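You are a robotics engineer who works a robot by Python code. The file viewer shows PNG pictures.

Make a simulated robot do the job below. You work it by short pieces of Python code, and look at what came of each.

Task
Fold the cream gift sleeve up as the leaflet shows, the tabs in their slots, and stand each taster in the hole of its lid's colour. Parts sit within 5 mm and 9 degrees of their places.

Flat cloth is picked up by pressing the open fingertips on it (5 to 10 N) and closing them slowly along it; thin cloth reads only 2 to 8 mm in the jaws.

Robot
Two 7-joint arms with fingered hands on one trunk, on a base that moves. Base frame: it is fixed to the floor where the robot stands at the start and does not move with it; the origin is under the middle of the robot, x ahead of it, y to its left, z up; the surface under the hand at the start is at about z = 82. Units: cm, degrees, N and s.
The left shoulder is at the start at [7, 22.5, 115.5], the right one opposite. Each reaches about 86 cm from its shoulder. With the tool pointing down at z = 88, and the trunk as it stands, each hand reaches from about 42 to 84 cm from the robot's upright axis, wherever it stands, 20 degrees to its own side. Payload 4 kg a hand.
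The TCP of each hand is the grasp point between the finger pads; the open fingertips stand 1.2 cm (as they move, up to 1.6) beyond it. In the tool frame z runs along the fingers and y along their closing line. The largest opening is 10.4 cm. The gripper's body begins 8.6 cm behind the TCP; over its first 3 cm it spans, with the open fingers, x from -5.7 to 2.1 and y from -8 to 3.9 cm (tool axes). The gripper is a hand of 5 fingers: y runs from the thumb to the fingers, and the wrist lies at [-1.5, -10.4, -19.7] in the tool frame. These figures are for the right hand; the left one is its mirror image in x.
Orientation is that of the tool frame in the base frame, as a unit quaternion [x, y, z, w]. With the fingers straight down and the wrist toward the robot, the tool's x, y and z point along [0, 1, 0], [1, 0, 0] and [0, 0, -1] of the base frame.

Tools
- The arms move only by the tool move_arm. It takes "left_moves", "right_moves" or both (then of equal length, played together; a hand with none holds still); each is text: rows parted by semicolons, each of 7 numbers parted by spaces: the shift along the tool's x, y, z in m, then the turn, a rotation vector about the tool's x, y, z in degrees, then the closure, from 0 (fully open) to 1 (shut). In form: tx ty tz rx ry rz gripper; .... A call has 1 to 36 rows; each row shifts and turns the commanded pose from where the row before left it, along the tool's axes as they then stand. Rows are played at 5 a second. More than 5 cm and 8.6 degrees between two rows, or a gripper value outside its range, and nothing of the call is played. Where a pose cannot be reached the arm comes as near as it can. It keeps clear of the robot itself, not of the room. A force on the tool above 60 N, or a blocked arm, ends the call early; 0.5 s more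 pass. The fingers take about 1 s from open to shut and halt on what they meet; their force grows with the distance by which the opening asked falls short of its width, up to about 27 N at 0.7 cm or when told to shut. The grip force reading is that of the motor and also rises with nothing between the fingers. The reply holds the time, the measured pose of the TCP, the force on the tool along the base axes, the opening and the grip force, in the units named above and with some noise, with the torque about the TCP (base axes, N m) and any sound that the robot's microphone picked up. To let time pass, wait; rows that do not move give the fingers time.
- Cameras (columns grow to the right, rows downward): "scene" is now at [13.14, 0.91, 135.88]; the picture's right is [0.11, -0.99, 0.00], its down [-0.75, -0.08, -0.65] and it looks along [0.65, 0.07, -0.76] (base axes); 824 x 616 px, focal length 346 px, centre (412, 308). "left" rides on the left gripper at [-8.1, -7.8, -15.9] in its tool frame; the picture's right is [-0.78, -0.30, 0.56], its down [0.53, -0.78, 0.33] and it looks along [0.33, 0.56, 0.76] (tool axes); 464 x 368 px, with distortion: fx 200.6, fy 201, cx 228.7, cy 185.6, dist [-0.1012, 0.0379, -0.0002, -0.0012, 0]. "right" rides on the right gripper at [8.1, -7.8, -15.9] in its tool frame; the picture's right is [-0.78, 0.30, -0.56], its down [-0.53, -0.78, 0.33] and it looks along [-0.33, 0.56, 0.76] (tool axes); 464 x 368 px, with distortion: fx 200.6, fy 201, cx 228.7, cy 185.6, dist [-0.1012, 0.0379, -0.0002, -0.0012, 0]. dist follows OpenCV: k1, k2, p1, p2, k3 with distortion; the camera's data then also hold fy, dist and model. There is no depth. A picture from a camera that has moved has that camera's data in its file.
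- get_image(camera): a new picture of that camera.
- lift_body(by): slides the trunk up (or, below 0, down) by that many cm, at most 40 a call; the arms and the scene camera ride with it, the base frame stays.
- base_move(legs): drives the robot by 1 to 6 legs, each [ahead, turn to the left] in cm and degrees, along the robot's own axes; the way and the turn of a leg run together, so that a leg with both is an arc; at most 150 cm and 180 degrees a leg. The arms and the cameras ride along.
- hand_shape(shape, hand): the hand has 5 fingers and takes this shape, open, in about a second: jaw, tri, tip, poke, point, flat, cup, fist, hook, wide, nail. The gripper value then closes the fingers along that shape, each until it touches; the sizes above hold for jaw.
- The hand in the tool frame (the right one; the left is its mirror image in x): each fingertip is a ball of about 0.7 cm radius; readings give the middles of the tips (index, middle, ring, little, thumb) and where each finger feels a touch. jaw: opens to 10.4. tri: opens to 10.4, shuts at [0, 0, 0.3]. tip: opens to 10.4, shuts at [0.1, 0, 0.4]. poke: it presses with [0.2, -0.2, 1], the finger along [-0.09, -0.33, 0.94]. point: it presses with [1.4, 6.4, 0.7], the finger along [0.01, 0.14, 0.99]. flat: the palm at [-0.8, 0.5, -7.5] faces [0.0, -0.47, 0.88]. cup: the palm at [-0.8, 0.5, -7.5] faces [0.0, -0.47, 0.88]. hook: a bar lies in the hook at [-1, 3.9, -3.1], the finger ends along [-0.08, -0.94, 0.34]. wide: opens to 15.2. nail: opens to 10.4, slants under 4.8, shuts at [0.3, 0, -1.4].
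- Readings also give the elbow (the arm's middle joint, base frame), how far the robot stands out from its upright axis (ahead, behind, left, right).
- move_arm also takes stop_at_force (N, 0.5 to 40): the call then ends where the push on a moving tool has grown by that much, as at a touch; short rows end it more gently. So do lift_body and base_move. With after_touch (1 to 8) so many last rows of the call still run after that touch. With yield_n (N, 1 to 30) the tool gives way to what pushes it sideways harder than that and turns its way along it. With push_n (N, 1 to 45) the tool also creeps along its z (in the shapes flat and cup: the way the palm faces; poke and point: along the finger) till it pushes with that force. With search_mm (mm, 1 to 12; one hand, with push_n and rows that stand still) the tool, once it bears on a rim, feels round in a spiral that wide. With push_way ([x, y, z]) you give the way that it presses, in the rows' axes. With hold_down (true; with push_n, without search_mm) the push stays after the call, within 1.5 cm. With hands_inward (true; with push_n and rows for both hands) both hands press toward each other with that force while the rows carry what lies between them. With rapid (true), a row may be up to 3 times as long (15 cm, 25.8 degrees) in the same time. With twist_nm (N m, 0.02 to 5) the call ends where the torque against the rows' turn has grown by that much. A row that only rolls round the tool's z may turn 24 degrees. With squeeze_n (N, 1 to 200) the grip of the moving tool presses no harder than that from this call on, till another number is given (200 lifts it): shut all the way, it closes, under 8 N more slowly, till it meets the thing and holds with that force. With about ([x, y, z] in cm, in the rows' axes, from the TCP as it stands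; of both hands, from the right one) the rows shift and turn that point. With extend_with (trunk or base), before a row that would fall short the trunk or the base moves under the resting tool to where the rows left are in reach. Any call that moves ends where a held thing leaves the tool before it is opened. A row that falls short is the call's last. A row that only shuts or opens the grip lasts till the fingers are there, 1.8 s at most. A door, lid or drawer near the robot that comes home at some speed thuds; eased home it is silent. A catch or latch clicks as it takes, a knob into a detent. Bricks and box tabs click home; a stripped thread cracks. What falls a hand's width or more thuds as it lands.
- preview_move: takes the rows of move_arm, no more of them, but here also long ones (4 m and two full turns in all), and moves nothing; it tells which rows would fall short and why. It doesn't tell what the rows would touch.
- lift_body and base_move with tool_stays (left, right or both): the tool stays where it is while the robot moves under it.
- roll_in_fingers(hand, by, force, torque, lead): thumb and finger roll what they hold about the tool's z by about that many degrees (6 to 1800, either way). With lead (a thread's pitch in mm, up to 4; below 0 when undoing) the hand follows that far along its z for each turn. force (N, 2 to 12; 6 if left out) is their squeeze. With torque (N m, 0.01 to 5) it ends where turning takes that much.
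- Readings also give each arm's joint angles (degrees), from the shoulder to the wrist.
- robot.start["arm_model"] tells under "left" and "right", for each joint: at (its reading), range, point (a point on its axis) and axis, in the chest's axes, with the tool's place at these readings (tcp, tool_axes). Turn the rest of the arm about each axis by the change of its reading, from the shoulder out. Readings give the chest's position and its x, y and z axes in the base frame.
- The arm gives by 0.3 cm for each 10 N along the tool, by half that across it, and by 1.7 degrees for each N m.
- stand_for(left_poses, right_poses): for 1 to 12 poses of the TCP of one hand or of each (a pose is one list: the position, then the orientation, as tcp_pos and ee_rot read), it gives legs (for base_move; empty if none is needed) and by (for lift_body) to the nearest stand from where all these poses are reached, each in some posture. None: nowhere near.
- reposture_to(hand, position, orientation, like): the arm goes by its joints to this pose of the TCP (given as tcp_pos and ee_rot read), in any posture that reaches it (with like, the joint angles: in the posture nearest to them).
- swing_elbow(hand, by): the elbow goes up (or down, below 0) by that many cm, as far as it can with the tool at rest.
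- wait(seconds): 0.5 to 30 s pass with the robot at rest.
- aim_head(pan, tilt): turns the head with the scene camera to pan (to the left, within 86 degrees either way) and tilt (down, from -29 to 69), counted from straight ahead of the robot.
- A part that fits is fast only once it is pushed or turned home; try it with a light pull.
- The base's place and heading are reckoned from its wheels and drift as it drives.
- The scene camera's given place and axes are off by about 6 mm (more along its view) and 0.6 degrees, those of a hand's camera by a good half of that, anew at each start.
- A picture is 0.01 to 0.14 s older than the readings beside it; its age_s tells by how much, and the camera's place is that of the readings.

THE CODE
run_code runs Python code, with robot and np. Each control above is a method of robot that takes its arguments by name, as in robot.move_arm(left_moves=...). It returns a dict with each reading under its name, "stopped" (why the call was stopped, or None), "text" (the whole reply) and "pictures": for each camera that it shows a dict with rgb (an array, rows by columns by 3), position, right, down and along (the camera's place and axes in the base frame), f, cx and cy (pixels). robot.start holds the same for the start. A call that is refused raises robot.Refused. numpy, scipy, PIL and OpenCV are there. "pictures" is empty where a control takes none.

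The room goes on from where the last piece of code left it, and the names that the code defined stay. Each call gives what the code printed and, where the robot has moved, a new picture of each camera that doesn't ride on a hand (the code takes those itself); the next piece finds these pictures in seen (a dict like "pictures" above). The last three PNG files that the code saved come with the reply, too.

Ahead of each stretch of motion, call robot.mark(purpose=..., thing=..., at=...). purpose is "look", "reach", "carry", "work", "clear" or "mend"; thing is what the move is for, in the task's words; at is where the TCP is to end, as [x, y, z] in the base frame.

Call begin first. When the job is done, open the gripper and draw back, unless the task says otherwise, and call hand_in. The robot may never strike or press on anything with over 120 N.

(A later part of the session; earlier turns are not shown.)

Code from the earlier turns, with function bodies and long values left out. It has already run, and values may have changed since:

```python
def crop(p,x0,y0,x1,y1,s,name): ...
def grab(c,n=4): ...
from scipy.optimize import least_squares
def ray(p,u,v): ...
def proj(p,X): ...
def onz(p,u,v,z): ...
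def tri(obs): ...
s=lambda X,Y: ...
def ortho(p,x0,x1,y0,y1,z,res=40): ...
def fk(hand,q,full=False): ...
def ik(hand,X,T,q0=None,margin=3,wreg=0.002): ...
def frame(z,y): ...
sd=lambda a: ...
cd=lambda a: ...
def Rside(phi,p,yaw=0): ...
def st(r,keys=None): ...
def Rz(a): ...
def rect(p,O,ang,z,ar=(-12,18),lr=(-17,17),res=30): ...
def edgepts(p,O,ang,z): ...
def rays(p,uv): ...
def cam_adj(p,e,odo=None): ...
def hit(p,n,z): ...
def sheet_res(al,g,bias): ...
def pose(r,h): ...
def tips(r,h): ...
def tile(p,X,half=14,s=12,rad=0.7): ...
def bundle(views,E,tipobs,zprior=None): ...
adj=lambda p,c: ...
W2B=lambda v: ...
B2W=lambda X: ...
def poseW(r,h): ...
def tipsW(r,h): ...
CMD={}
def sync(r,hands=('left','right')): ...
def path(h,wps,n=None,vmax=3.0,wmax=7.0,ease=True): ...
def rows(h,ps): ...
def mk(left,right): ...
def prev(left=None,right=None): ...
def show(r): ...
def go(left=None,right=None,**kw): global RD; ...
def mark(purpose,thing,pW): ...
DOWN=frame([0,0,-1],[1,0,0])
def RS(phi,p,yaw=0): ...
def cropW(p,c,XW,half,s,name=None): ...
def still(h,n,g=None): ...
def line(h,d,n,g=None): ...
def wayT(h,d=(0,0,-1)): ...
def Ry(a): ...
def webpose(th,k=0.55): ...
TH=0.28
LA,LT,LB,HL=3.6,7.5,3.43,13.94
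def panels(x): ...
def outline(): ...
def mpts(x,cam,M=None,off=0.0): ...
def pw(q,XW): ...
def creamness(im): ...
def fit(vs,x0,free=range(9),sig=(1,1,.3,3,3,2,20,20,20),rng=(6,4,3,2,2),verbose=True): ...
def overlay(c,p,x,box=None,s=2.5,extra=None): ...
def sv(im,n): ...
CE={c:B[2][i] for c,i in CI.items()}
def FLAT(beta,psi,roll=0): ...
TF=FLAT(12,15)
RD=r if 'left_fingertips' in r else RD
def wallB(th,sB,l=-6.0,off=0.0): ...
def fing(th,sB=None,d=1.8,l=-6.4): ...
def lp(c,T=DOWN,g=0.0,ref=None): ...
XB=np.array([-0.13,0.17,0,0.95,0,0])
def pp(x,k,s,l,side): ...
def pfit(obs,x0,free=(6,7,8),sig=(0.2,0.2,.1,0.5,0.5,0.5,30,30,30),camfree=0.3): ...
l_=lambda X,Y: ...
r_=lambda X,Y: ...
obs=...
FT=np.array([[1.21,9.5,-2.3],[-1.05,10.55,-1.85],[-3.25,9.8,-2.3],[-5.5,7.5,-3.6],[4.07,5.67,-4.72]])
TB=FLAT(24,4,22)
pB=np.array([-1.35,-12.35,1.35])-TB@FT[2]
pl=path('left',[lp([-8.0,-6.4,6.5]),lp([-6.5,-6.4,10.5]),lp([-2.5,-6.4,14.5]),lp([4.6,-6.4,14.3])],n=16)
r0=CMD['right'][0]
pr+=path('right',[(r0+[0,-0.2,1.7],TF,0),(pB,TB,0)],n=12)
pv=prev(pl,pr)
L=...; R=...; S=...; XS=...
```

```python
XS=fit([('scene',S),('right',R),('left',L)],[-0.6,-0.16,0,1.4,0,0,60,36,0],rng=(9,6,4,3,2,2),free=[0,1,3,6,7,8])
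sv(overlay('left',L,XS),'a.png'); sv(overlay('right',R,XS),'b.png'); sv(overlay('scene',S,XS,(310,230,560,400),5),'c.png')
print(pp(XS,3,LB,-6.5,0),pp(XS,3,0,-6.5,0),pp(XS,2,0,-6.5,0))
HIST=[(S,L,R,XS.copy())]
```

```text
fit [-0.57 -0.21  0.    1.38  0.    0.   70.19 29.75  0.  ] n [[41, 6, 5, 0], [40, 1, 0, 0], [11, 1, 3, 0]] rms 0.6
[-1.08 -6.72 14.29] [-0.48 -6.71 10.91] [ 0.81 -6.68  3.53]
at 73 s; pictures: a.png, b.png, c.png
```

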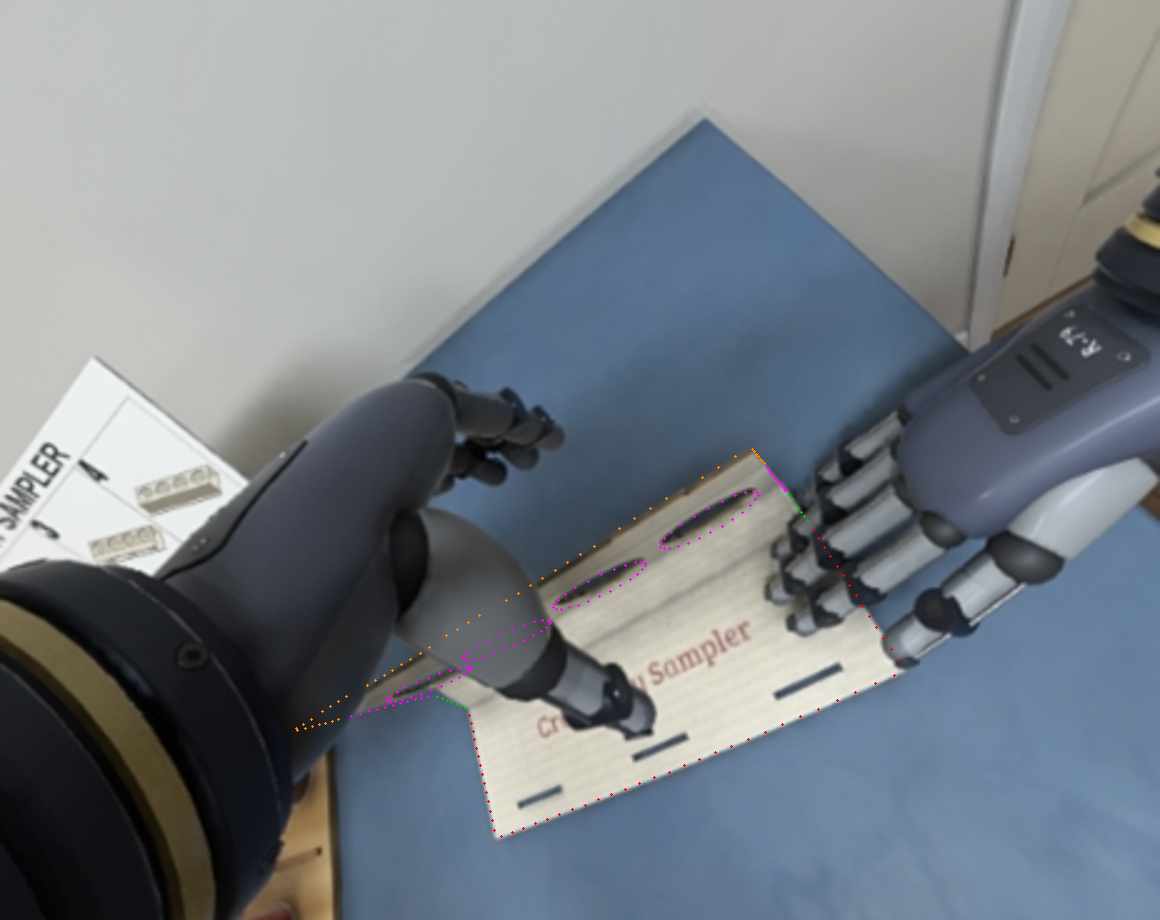

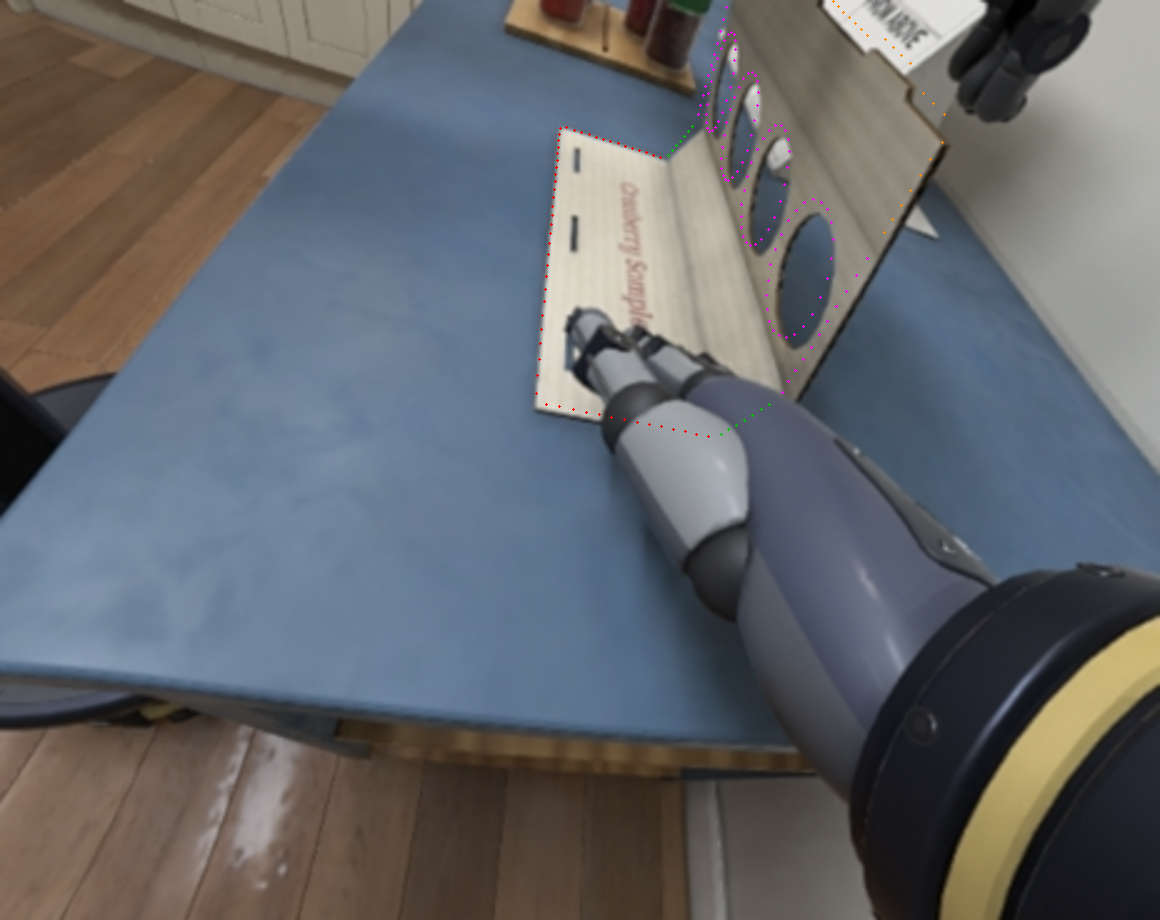

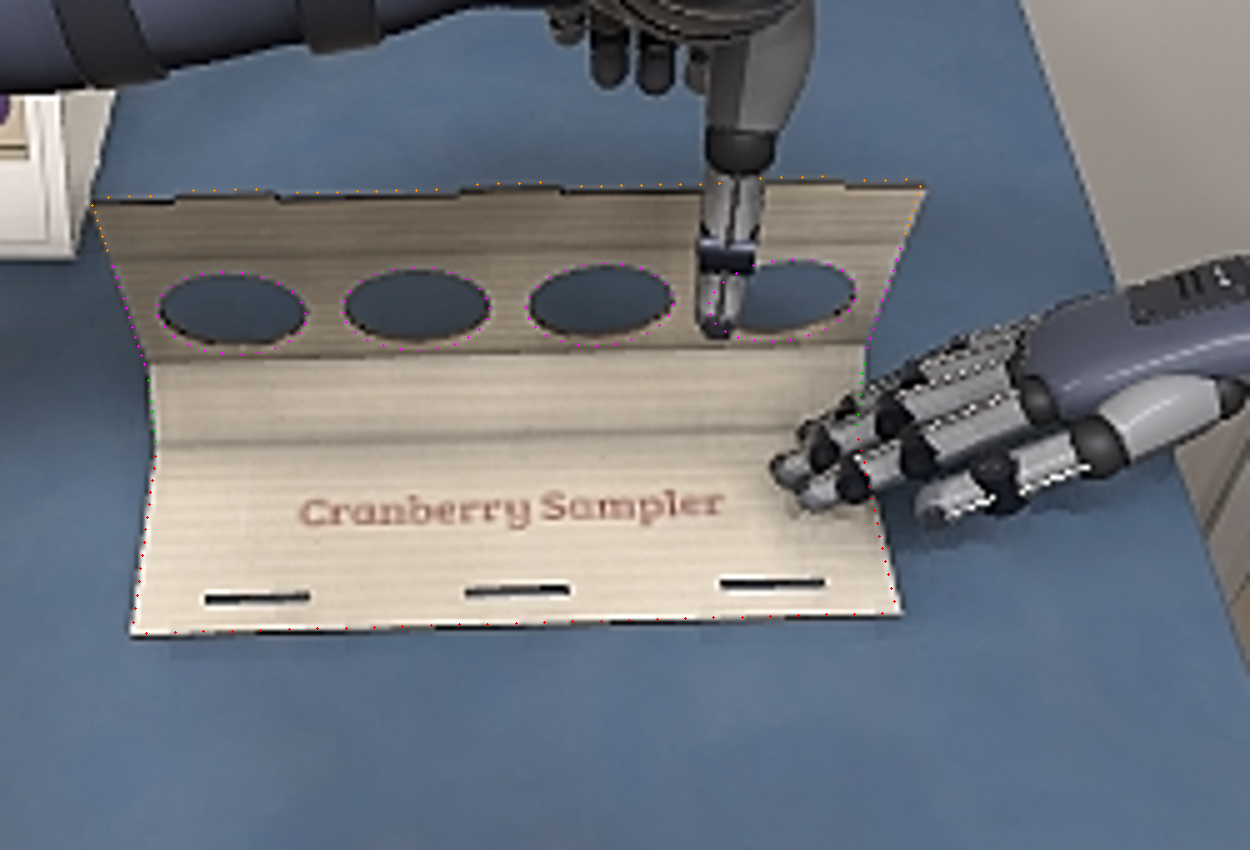

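```python
XB=np.array([-0.57,-0.2,0,1.38,0,0])
sync(RD); CMD['right']=(CMD['right'][0],TB); CMD['left']=(CMD['left'][0],DOWN)
TB2=FLAT(31,4,27); ring=np.array(RD['right_fingertips'][2])
pB2=np.array([-1.35,-12.5,1.0])-TB2@ring; print((pB2+np.array(RD['right_fingertips'])@TB2.T).round(1).tolist())
def thT(g): return np.array([0,-(5.95-5.15*g),0.2+1.2*g*(1-g)])
def fgT(g): return np.array([0.3,5.85-5.15*g,0.35+1.2*g*(1-g)])
LTH=-6.8
def thumbc(th,sB,off=0.85):
    c=wallB(th,sB,LTH,off); c[1]=LTH; return c
def tp(c,pitch=0,g=0.0): return lp(c,Ry(pitch)@DOWN,g,thT(g))
pl=path('left',[tp([-4,LTH,16.2]),tp([0.2,LTH,16.2]),tp([0.9,LTH,13.7])],n=9)
pr=path('right',[(pB2,TB2,0)],n=4)
pv=prev(pl,pr)
mark('reach','last flap of the gift sleeve',pl[-1][0])
r=go(pl,pr)
mark('work','base of the gift sleeve',pB2)
r=go(right=still('right',5),push_n=12,push_way=wayT('right'),hold_down=True); print(tipsW(r,'right'))
wps=[tp(thumbc(t,s),p) for t,s,p in [([66,38,1],2.55,0),([76,46,3],2.55,0),([86,56,5],2.55,2),([90,68,9],2.6,4),([90,79,13],2.65,6),([90,81,22],2.6,7)]]
for w in wps: print(w[0]+w[1]@thT(0),w[0]+w[1]@fgT(0))
pl=path('left',wps,vmax=1.3); pl+=[pl[-1]]*3
pv=prev(pl)
L=grab('left');R=grab('right');S=grab('scene')
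XS=fit([('scene',S),('right',R),('left',L)],np.r_[XB,64,36,0],rng=(6,4,3,2,2),free=[0,1,3,6,7,8])
sv(overlay('left',L,XS),'a.png'); sv(overlay('right',R,XS),'b.png')
```

```text
[[-5.3, -11.3, 2.7], [-3.3, -11.1, 1.3], [-1.4, -12.5, 1.0], [0.4, -15.4, 1.4], [-8.1, -14.5, 6.3]]
every row is in reach
left fingertips at the last pose, as now bent (base frame): [[84.8, -18.3, 95.6], [84.4, -16.6, 95.5], [83.9, -15.0, 95.8], [83.3, -13.6, 97.7], [73.3, -21.0, 95.8]]
right fingertips at the last pose, as now bent (base frame): [[68.4, -27.1, 84.7], [70.3, -26.3, 83.2], [72.6, -27.2, 82.9], [75.1, -29.4, 83.3], [66.8, -30.8, 88.3]]
left W [ 6.94 -6.77 13.83] err [ 0.09  0.03 -0.07] rot [-0.1  0.5  0.2] F [-0.69 -0.21 -1.5 ] Tq [ 0.02 -0.03  0.  ] w 9.51 g 0.0
    j [85.0, 3.0, -81.9, 69.2, 49.1, -80.3, 67.1] tips [[12.68, -7.31, 13.63], [12.86, -5.61, 13.47], [0.94, -6.82, 13.71]]
right W [ -8.16 -20.75   0.78] err [-0.16  0.09 -0.19] rot [-0.2  0.4 -0.2] F [1.07 0.1  0.7 ] Tq [ 0.02 -0.03  0.  ] w 0.0 g 0.1
    j [67.2, 47.2, -79.0, 78.7, 113.9, -73.1, -42.4] tips [[-5.39, -11.21, 2.42], [-3.42, -11.05, 1.03], [-8.18, -14.35, 6.09]]
stopped None t 77.5 chest z 115.62 {'right_touch': [None, None, [-3.46, 9.76, -1.92], None, None], "left joints allow a turn about the tool's z of": [90.0, -50.0], "right joints allow a turn about the tool's z of": [160.0, -70.0]}
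left W [ 6.9  -6.79 13.83] err [ 0.05  0.01 -0.07] rot [-0.1  0.5  0.2] F [-0.63 -0.02 -0.1 ] Tq [0.02 0.05 0.  ] w 9.51 g 0.0
    j [84.9, 3.0, -81.9, 69.0, 49.0, -80.2, 67.1] tips [[12.64, -7.33, 13.63], [12.81, -5.63, 13.47], [0.9, -6.84, 13.71]]
right W [ -7.99 -20.73   0.3 ] err [ 0.01  0.1  -0.67] rot [ 0.9 -0.6 -0.4] F [-1.  -2.   8.2] Tq [ 0.72 -0.5  -0.08] w 0.0 g 0.0
    j [65.7, 47.4, -78.3, 78.3, 114.2, -71.6, -44.1] tips [[-5.22, -11.24, 2.18], [-3.19, -10.98, 0.89], [-8.09, -14.44, 5.74]]
stopped None t 79.0 chest z 115.72 {'left_mean force': [0.06, -0.2, 0.03], 'right_mean force': [0.25, -1.83, 6.12], 'right_still pressing with': 12, 'right_touch': [None, [-1.35, 10.67, -1.46], [-3.32, 10.19, -2.34], None, None], "right joints allow a turn about the tool's z of": [160.0, -70.0]}
[[ -5.22 -11.24   2.18]
 [ -3.19 -10.98   0.89]
 [ -1.33 -12.17   0.82]
 [  0.45 -15.38   0.93]
 [ -8.09 -14.44   5.74]]
[-0.46 -6.8  13.43] [11.34 -6.5  13.28]
[-4.16 -6.8  12.65] [ 7.64 -6.5  12.5 ]
[-7.66 -6.8  10.57] [ 4.13 -6.5  10.01]
[-9.67 -6.8   8.1 ] [ 2.09 -6.5   7.13]
[-10.45  -6.8    6.07] [ 1.27 -6.5   4.69]
[-10.57  -6.8    5.29] [ 1.13 -6.5   3.71]
every row is in reach
left fingertips at the last pose, as now bent (base frame): [[73.7, -21.6, 85.9], [73.3, -19.9, 85.8], [72.8, -18.3, 86.1], [72.4, -16.8, 88.0], [62.3, -24.3, 87.5]]
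fit [-0.49  0.01  0.    1.45  0.    0.   64.39 36.47 10.68] n [[40, 9, 40, 7], [43, 4, 1, 0], [4, 0, 0, 0]] rms 0.65
at 81 s; pictures: scene, a.png, b.png
```

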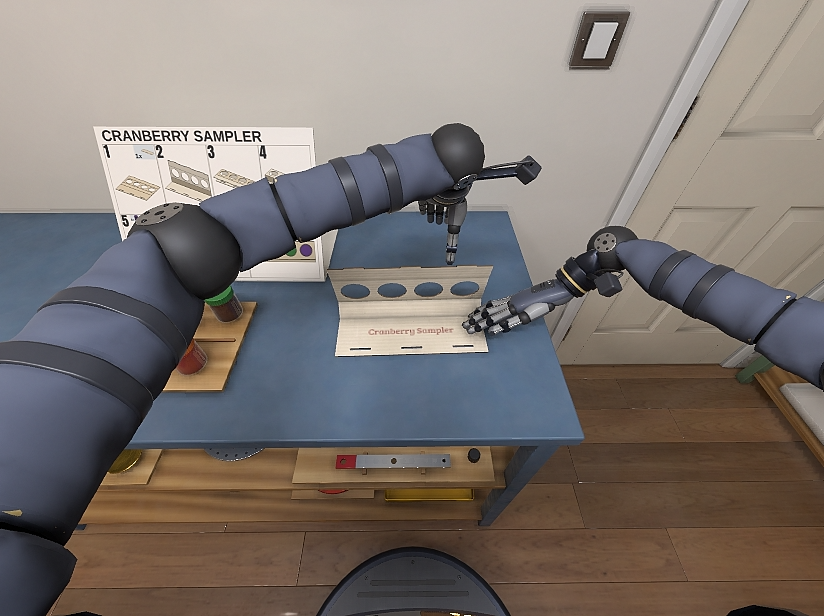

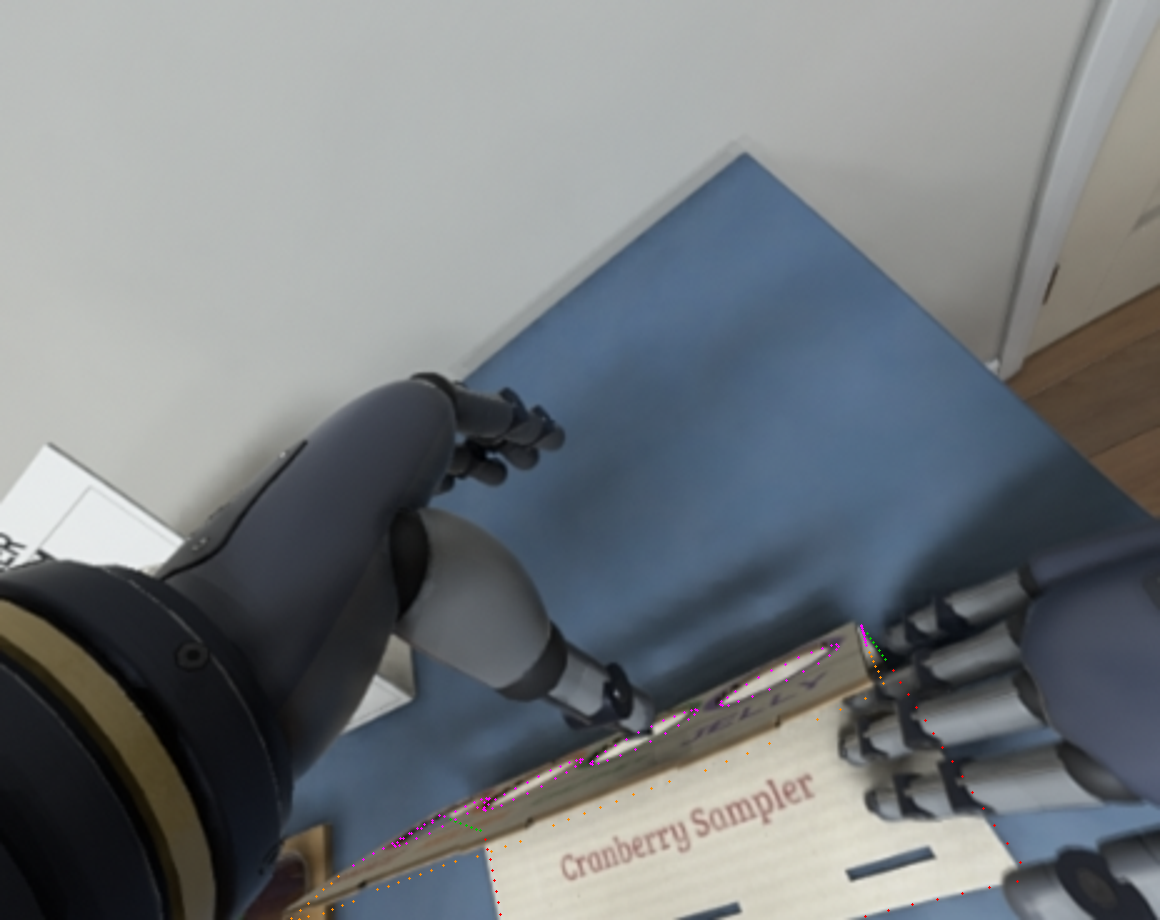

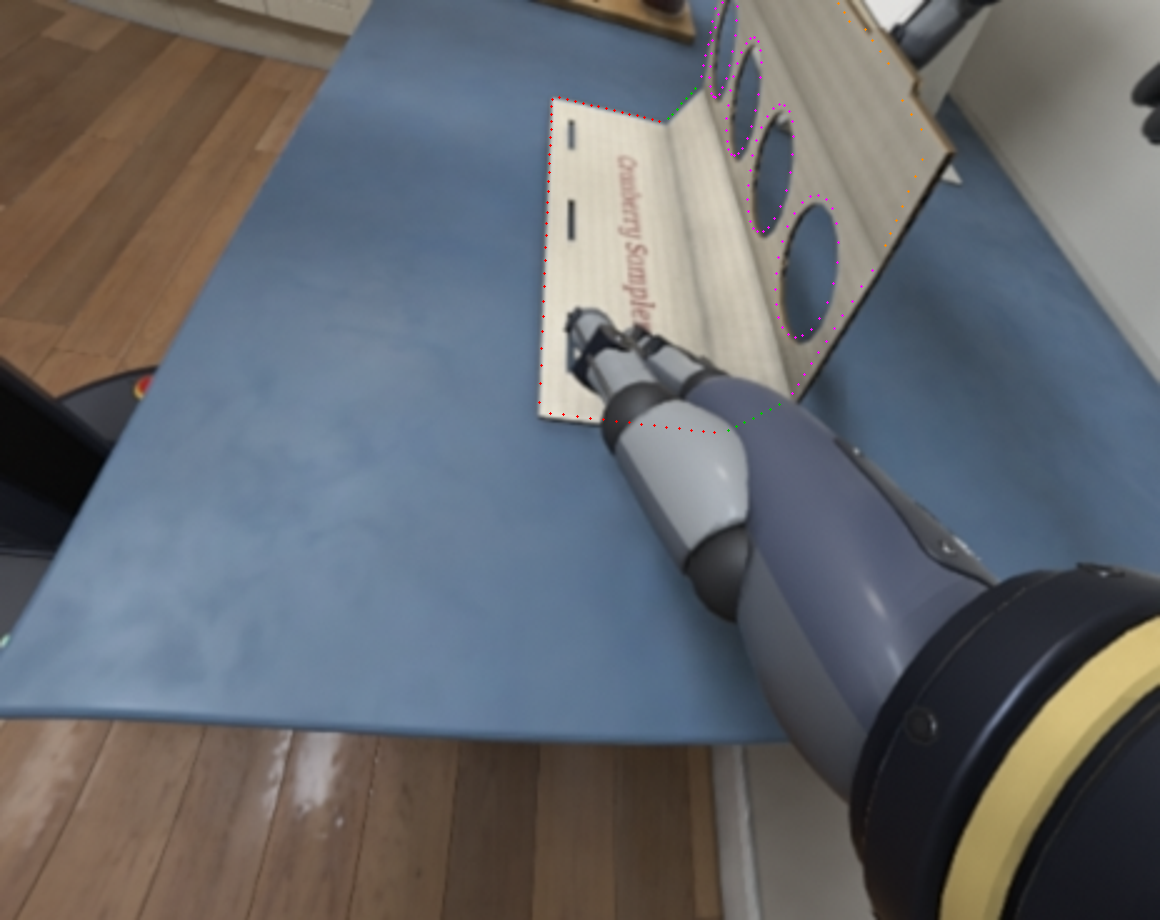

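```python
XB=np.array([-0.5,0.0,0,1.45,0,0])
rg=np.array([-1.9,-11.9,0.85]); p0=np.array([CMD['right'][0][0],CMD['right'][0][1],-0.1]); CMD['right']=(p0,TB2)
pr=[(rg+Rz(a)@(p0-rg),Rz(a)@TB2,0) for a in (2.5,5.5,8,8)]
mark('work','base of the gift sleeve',pr[-1][0])
r=go(right=pr,push_n=12,push_way=wayT('right'),hold_down=True); print(tipsW(r,'right'))
wps=[tp(thumbc(t,s),p) for t,s,p in [([66,37,1],2.55,0),([76,46,3],2.55,0),([86,56,5],2.55,2),([90,68,9],2.6,4),([90,79,13],2.65,6),([90,81,22],2.6,7)]]
pl=path('left',wps,vmax=1.3); pl+=[pl[-1]]*3
if tipsW(r,'right')[4][1]<-15.0:
    mark('work','last flap of the gift sleeve',pl[-1][0])
    r=go(left=pl); print(tipsW(r,'right'),tipsW(r,'left'))
L=grab('left');R=grab('right');S=grab('scene')
XS=np.r_[XB,90,81,22]
sv(overlay('left',L,XS,(150,120,400,368),4),'a.png'); sv(overlay('right',R,XS,(170,0,400,220),5),'b.png'); sv(overlay('scene',S,XS,(310,260,560,400),5),'c.png')
```

```text
left W [ 6.94 -6.82 13.95] err [ 0.09 -0.02  0.05] rot [-0.2  0.3  0.1] F [ 0.64  0.75 -0.3 ] Tq [0.01 0.02 0.01] w 9.51 g 0.1
    j [85.0, 3.0, -81.9, 69.1, 49.0, -80.3, 67.1] tips [[12.68, -7.37, 13.77], [12.85, -5.67, 13.61], [0.94, -6.86, 13.81]]
right W [ -6.64 -21.47   0.05] err [0.06 0.13 0.15] rot [ 2.3 -1.3 -0.2] F [-0.29 -1.69 13.2 ] Tq [ 1.27 -0.71 -0.15] w 0.0 g 0.1
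    j [66.4, 42.7, -77.3, 69.5, 115.4, -78.7, -55.0] tips [[-5.27, -11.72, 2.18], [-3.47, -11.16, 0.9], [-7.7, -15.38, 5.62]]
stopped None t 82.3 chest z 115.72 {'right_still pressing with': 12, 'right_touch': [None, [-1.25, 10.59, -1.42], [-3.46, 9.92, -2.13], None, None], "right joints allow a turn about the tool's z of": [160.0, -50.0]}
[[ -5.27 -11.72   2.18]
 [ -3.47 -11.16   0.9 ]
 [ -1.17 -12.24   0.72]
 [  0.95 -14.99   0.95]
 [ -7.7  -15.38   5.62]]
left W [-4.73 -6.8   4.97] err [-0.17  0.    0.2 ] rot [ 0.1  0.9 -0. ] F [0.41 1.03 2.9 ] Tq [ 0.    0.23 -0.1 ] w 9.21 g 0.0
    j [76.6, 8.3, -86.9, 89.8, 48.0, -86.7, 81.8] tips [[0.94, -7.36, 4.03], [1.09, -5.66, 3.85], [-10.28, -6.75, 5.54]]
right W [ -6.7  -21.49  -0.32] err [ 0.    0.11 -0.22] rot [ 3.3 -1.3 -0.3] F [ 0.54 -5.27 10.7 ] Tq [ 1.88 -0.67 -0.16] w 0.0 g 0.0
    j [65.8, 42.8, -76.8, 69.0, 116.1, -78.8, -55.9] tips [[-5.69, -12.15, 1.67], [-3.41, -11.2, 0.75], [-7.75, -15.5, 5.35]]
stopped None t 86.7 chest z 115.36 {'left_mean force': [0.31, 0.87, 4.08], 'left_touch': [None, None, None, None, [0.02, -5.28, 0.69]], 'right_mean force': [1.2, -4.55, 10.21], 'right_still pressing with': 12, 'right_touch': [None, [-0.87, 8.01, -5.69], [-3.36, 9.93, -2.4], None, None], "left joints allow a turn about the tool's z of": [140.0, -80.0]}
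[[ -5.69 -12.15   1.67]
 [ -3.41 -11.2    0.75]
 [ -1.29 -12.32   0.59]
 [  0.9  -15.04   0.68]
 [ -7.75 -15.5    5.35]] [[  0.94  -7.36   4.03]
 [  1.09  -5.66   3.85]
 [  1.15  -4.01   4.17]
 [  1.21  -2.53   6.09]
 [-10.28  -6.75   5.54]]
at 88 s; pictures: scene, a.png, b.png, c.png
```

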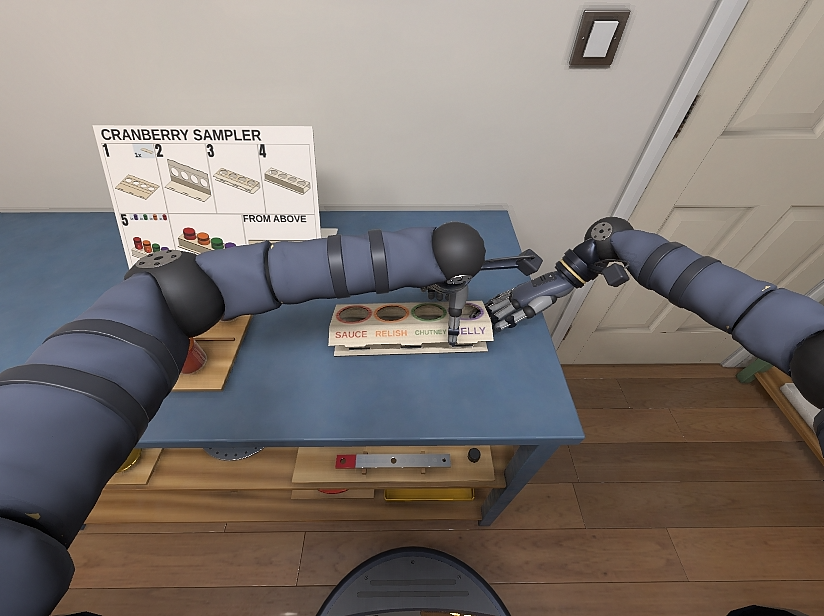

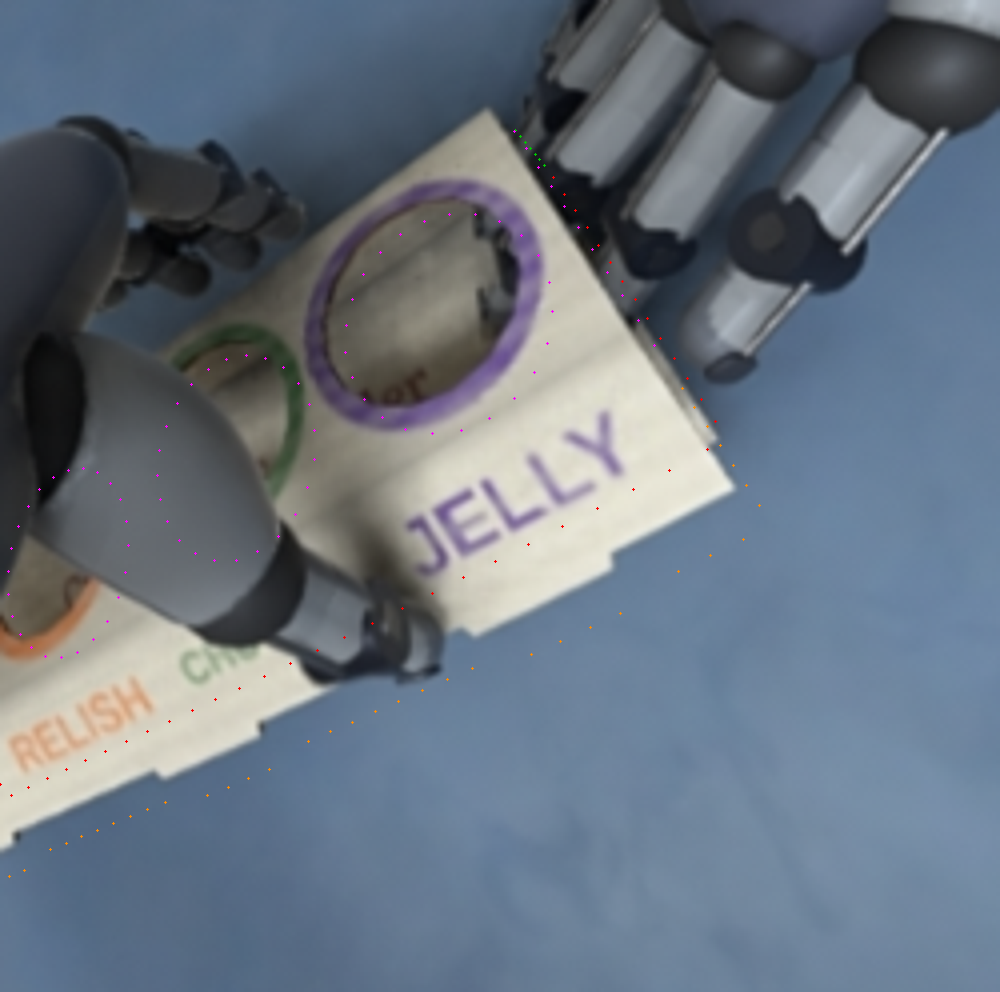

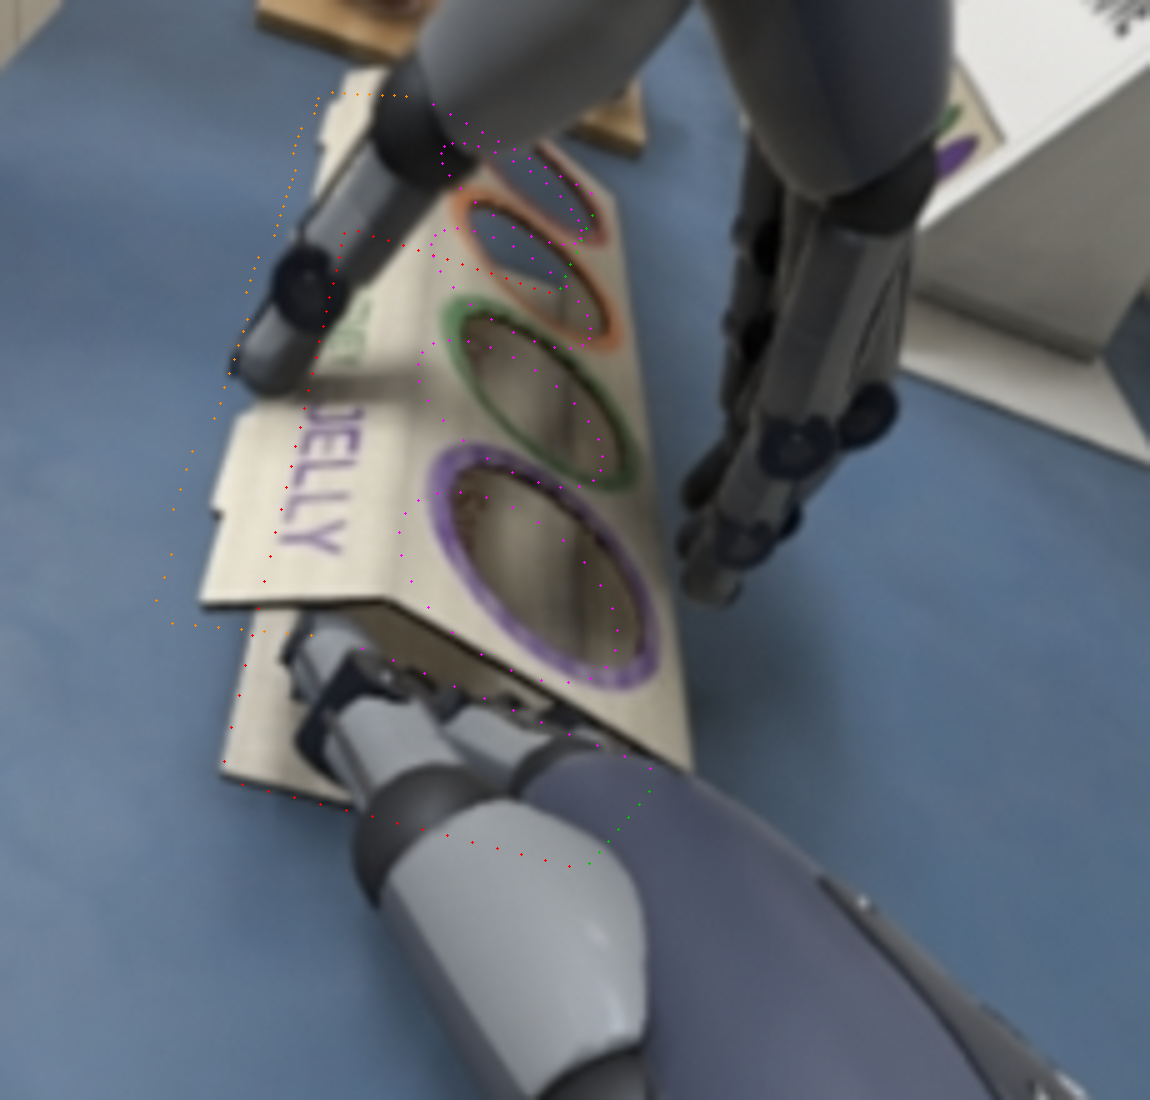

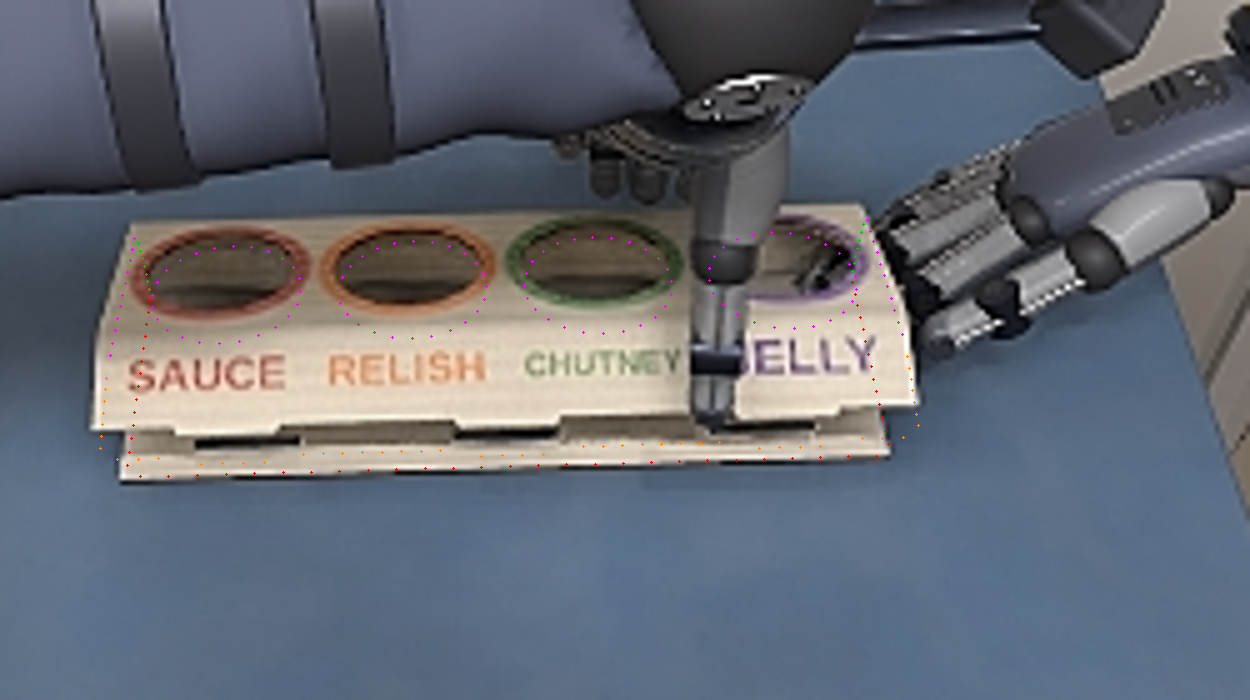

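```python
s_=lambda X,Y:np.array([310+X/5,260+Y/5]); r_=lambda X,Y:np.array([170+X/5,Y/5]); l_=lambda X,Y:np.array([150+X/4,120+Y/4])
obs=[('scene',S,(2,0,HL,-1),s_(133,222)),('scene',S,(2,0,-HL,-1),s_(863,205)),('scene',S,(3,LB,HL,-1),s_(91,429)),('scene',S,(3,LB,-HL,-1),s_(919,404)),('scene',S,(0,-8.8,HL,1),s_(120,481)),('scene',S,(0,-8.8,-HL,1),s_(890,455)),
('right',R,(3,LB,-HL,-1),r_(200,601)),('right',R,(3,0,-HL,-1),r_(387,597)),('right',R,(2,0,-HL,-1),r_(693,770)),('right',R,(2,0,HL,-1),r_(612,195)),('right',R,(3,LB,HL,-1),r_(345,72)),('right',R,(0,-8.8,-HL,1),r_(221,772)),
('left',L,(2,0,-HL,-1),l_(487,108)),('left',L,(3,LB,-HL,-1),l_(736,488)),('left',L,(0,-8.8,-HL,1),l_(718,441)),('left',L,(3,LB+.25,-11.2,-1),l_(612,570)),('left',L,(3,LB+.25,-7.7,-1),l_(474,637))]
XS=pfit(obs,np.r_[XB,82,84,35],free=(0,1,3,6,7,8),sig=(0.6,0.6,.1,1,0.5,0.5,30,30,30),camfree=0.5)
def info(XS,r):
    o,R_=panels(XS)[3]; print('c2',pp(XS,2,0,LTH,0),'c3',pp(XS,3,0,LTH,0),'tip',pp(XS,3,LB,LTH,0),'slot',pp(XS,0,-7.45,LTH,1),'thumb in B',(tipsW(r,'left')[4]-o)@R_)
info(XS,RD); HIST.append((S,L,R,XS.copy(),obs))
```

```text
pfit [-0.61  0.2   0.    1.75  0.    0.   82.29 80.49 37.21] cam [-0.06 -0.06 -0.09 -0.16 -0.13  0.14 -0.07  0.18  0.06] res [ 0.3  0.  -0.8 -0.5  1.   0.5 -0.6  0.5  0.6 -0.4 -0.4  0.1 -0.  -0.2  0.1 -0.2 -0.1  0.5 -0.   0.4 -0.2 -0.   0.2 -0.2 -0.  -0.  -0.   0.3  0.2  0.2  1.
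 -1.  -1.1  0.3]
c2 [ 0.08 -6.58  3.71] c3 [-7.08 -6.8   5.93] tip [-10.3   -6.9    4.75] slot [-7.84 -6.82  0.28] thumb in B [ 3.14 -6.65 -0.73]
at 88 s; pictures: none, as the robot has not moved
```

```python
XB=XS[:6].copy(); print(RD['left_fingertips'])
def sq(th,sB,hf,off=0.76,back=0.9):
    ct=thumbc(th,sB,off); c2=pp(np.r_[XB,th],2,0,LTH,0); cf=np.array([c2[0]+back,LTH,hf])
    d=cf-ct; sep=np.hypot(d[0],d[2]); g=max(0,(11.8-sep)/10.3); v=fgT(g)-thT(g)
    pitch=np.degrees(np.arctan2(-d[2],d[0])-np.arctan2(v[2],v[1]))
    print(th,'thumb',ct,'fing',cf,'g %.3f pitch %.1f'%(g,pitch),'tab',pp(np.r_[XB,th],3,LB+.25,LTH,0))
    return tp(ct,pitch,g)
sq([82.3,80.5,37.2],3.14,3.95)
pl=[sq(*a) for a in [([83,80,44],3.05,3.55),([84,79,53],2.95,3.2),([85,79,62],2.83,2.95),([86,78,71],2.7,2.8),([87,78,79],2.6,2.7),([88,77,87],2.5,2.6),([88,77,94],2.42,2.55)]]
pl+=[pl[-1]]*3
print(CMD['left'][0],[p[0] for p in pl]); pv=prev(pl)
```

```text
[[-0.56, 5.74, 0.15], [1.14, 5.92, 0.31], [2.79, 5.93, -0.01], [4.27, 5.73, -1.92], [0.05, -5.58, 0.2]]
[82.3, 80.5, 37.2] thumb [-10.33  -6.8    5.7 ] fing [ 0.98 -6.8   3.95] g 0.034 pitch 8.0 tab [-10.53  -6.9    4.67]
[83, 80, 44] thumb [-10.25  -6.8    5.32] fing [ 0.94 -6.8   3.55] g 0.045 pitch 8.2 tab [-10.41  -6.9    4.24]
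[84, 79, 53] thumb [-10.11  -6.8    4.91] fing [ 0.88 -6.8   3.2 ] g 0.066 pitch 8.1 tab [-10.17  -6.89   3.75]
[85, 79, 62] thumb [-9.9  -6.8   4.38] fing [ 0.82 -6.8   2.95] g 0.096 pitch 6.8 tab [-9.85 -6.88  3.15]
[86, 78, 71] thumb [-9.64 -6.8   4.1 ] fing [ 0.75 -6.8   2.8 ] g 0.129 pitch 6.3 tab [-9.46 -6.87  2.78]
[87, 78, 79] thumb [-9.4  -6.8   3.73] fing [ 0.69 -6.8   2.7 ] g 0.161 pitch 5.0 tab [-9.06 -6.86  2.37]
[88, 77, 87] thumb [-9.14 -6.8   3.58] fing [ 0.63 -6.8   2.6 ] g 0.192 pitch 4.9 tab [-8.65 -6.85  2.18]
[88, 77, 94] thumb [-8.86 -6.8   3.48] fing [ 0.63 -6.8   2.55] g 0.220 pitch 4.7 tab [-8.22 -6.83  2.07]
[-4.56 -6.8   4.77] [array([-4.56, -6.8 ,  4.75]), array([-4.51, -6.8 ,  4.39]), array([-4.45, -6.8 ,  4.04]), array([-4.35, -6.8 ,  3.85]), array([-4.27, -6.8 ,  3.65]), array([-4.17, -6.8 ,  3.55]), array([-4.03, -6.8 ,  3.49]), array([-4.03, -6.8 ,  3.49]), array([-4.03, -6.8 ,  3.49]), array([-4.03, -6.8 ,  3.49])]
every row is in reach
left fingertips at the last pose, as now bent (base frame): [[74.3, -21.4, 84.8], [73.9, -19.7, 84.7], [73.4, -18.1, 85.0], [73.0, -16.7, 86.9], [63.1, -24.1, 86.0]]
at 90 s; pictures: scene
```

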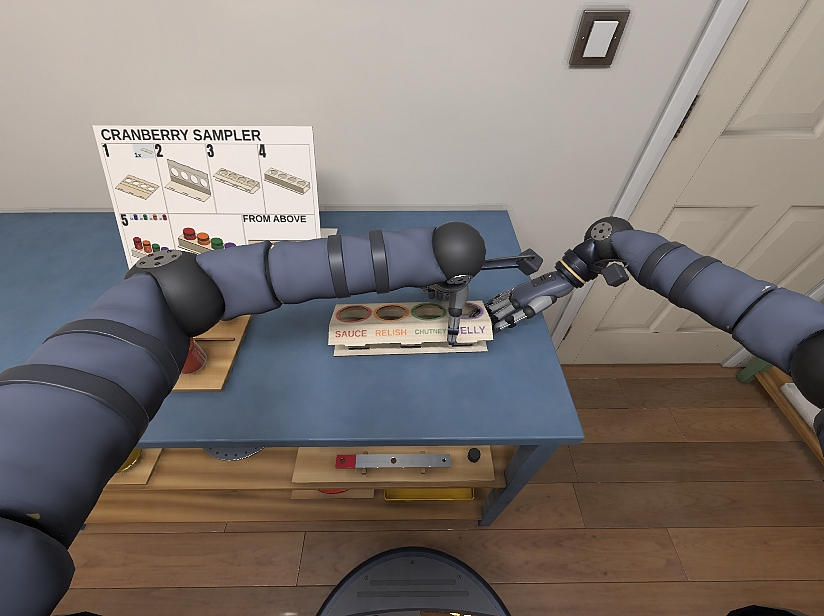

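```python
gs=[0.065,0.096,0.129,0.161,0.192,0.222,0.222,0.222,0.222,0.222]
pl=[(p,T,g) for (p,T,_),g in zip(pl,gs)]
mark('work','third fold of the gift sleeve',pl[-1][0])
r=go(left=pl); print(tipsW(r,'right'),tipsW(r,'left'),r['left_fingertips'])
L=grab('left');R=grab('right');S=grab('scene')
XS=np.r_[XB,88,77,94]
sv(overlay('left',L,XS,(150,120,400,368),4),'a.png'); sv(overlay('right',R,XS,(170,0,400,220),5),'b.png'); sv(overlay('scene',S,XS,(310,260,560,400),5),'c.png')
```

```text
left W [-4.1  -6.93  3.61] err [-0.08 -0.13  0.12] rot [ 0.1  0.3 -0. ] F [ 3.1  -1.85  0.6 ] Tq [ 0.03 -0.05  0.08] w 5.98 g 2.9
    j [75.9, 8.2, -89.5, 89.8, 44.3, -84.6, 84.1] tips [[-0.02, -7.52, 2.7], [-0.04, -5.82, 2.83], [-7.29, -6.93, 3.6]]
right W [ -6.54 -20.97   0.6 ] err [0.16 0.63 0.7 ] rot [ 2.7 -1.3  0.2] F [ 0.21  4.63 14.7 ] Tq [ 1.23 -0.76  0.18] w 0.0 g 0.1
    j [66.8, 42.7, -76.8, 69.9, 115.6, -79.4, -54.7] tips [[-5.5, -11.7, 2.41], [-3.21, -10.56, 1.57], [-7.65, -14.93, 6.2]]
stopped None t 93.1 chest z 115.51 {'left_mean force': [2.61, -0.34, 1.12], 'left_touch': [[-0.58, 3.62, 0.4], [1.0, 3.35, 0.42], None, None, [-0.12, -3.4, -4.66]], 'right_mean force': [-0.63, 4.07, 16.1], 'right_still pressing with': 12, 'right_touch': [None, None, [-3.51, 9.46, -1.48], None, None], "left joints allow a turn about the tool's z of": [140.0, -80.0]}
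[[ -5.5  -11.7    2.41]
 [ -3.21 -10.56   1.57]
 [ -1.48 -12.41   0.64]
 [  1.   -14.45   1.53]
 [ -7.65 -14.93   6.2 ]] [[-0.02 -7.52  2.7 ]
 [-0.04 -5.82  2.83]
 [ 0.17 -4.2   3.28]
 [-0.27 -2.74  4.46]
 [-7.29 -6.93  3.6 ]] [[-0.59, 4.14, 0.55], [1.11, 4.11, 0.43], [2.73, 4.28, -0.03], [4.2, 3.74, -1.17], [0.0, -3.18, 0.29]]
at 93 s; pictures: scene, a.png, b.png, c.png
```

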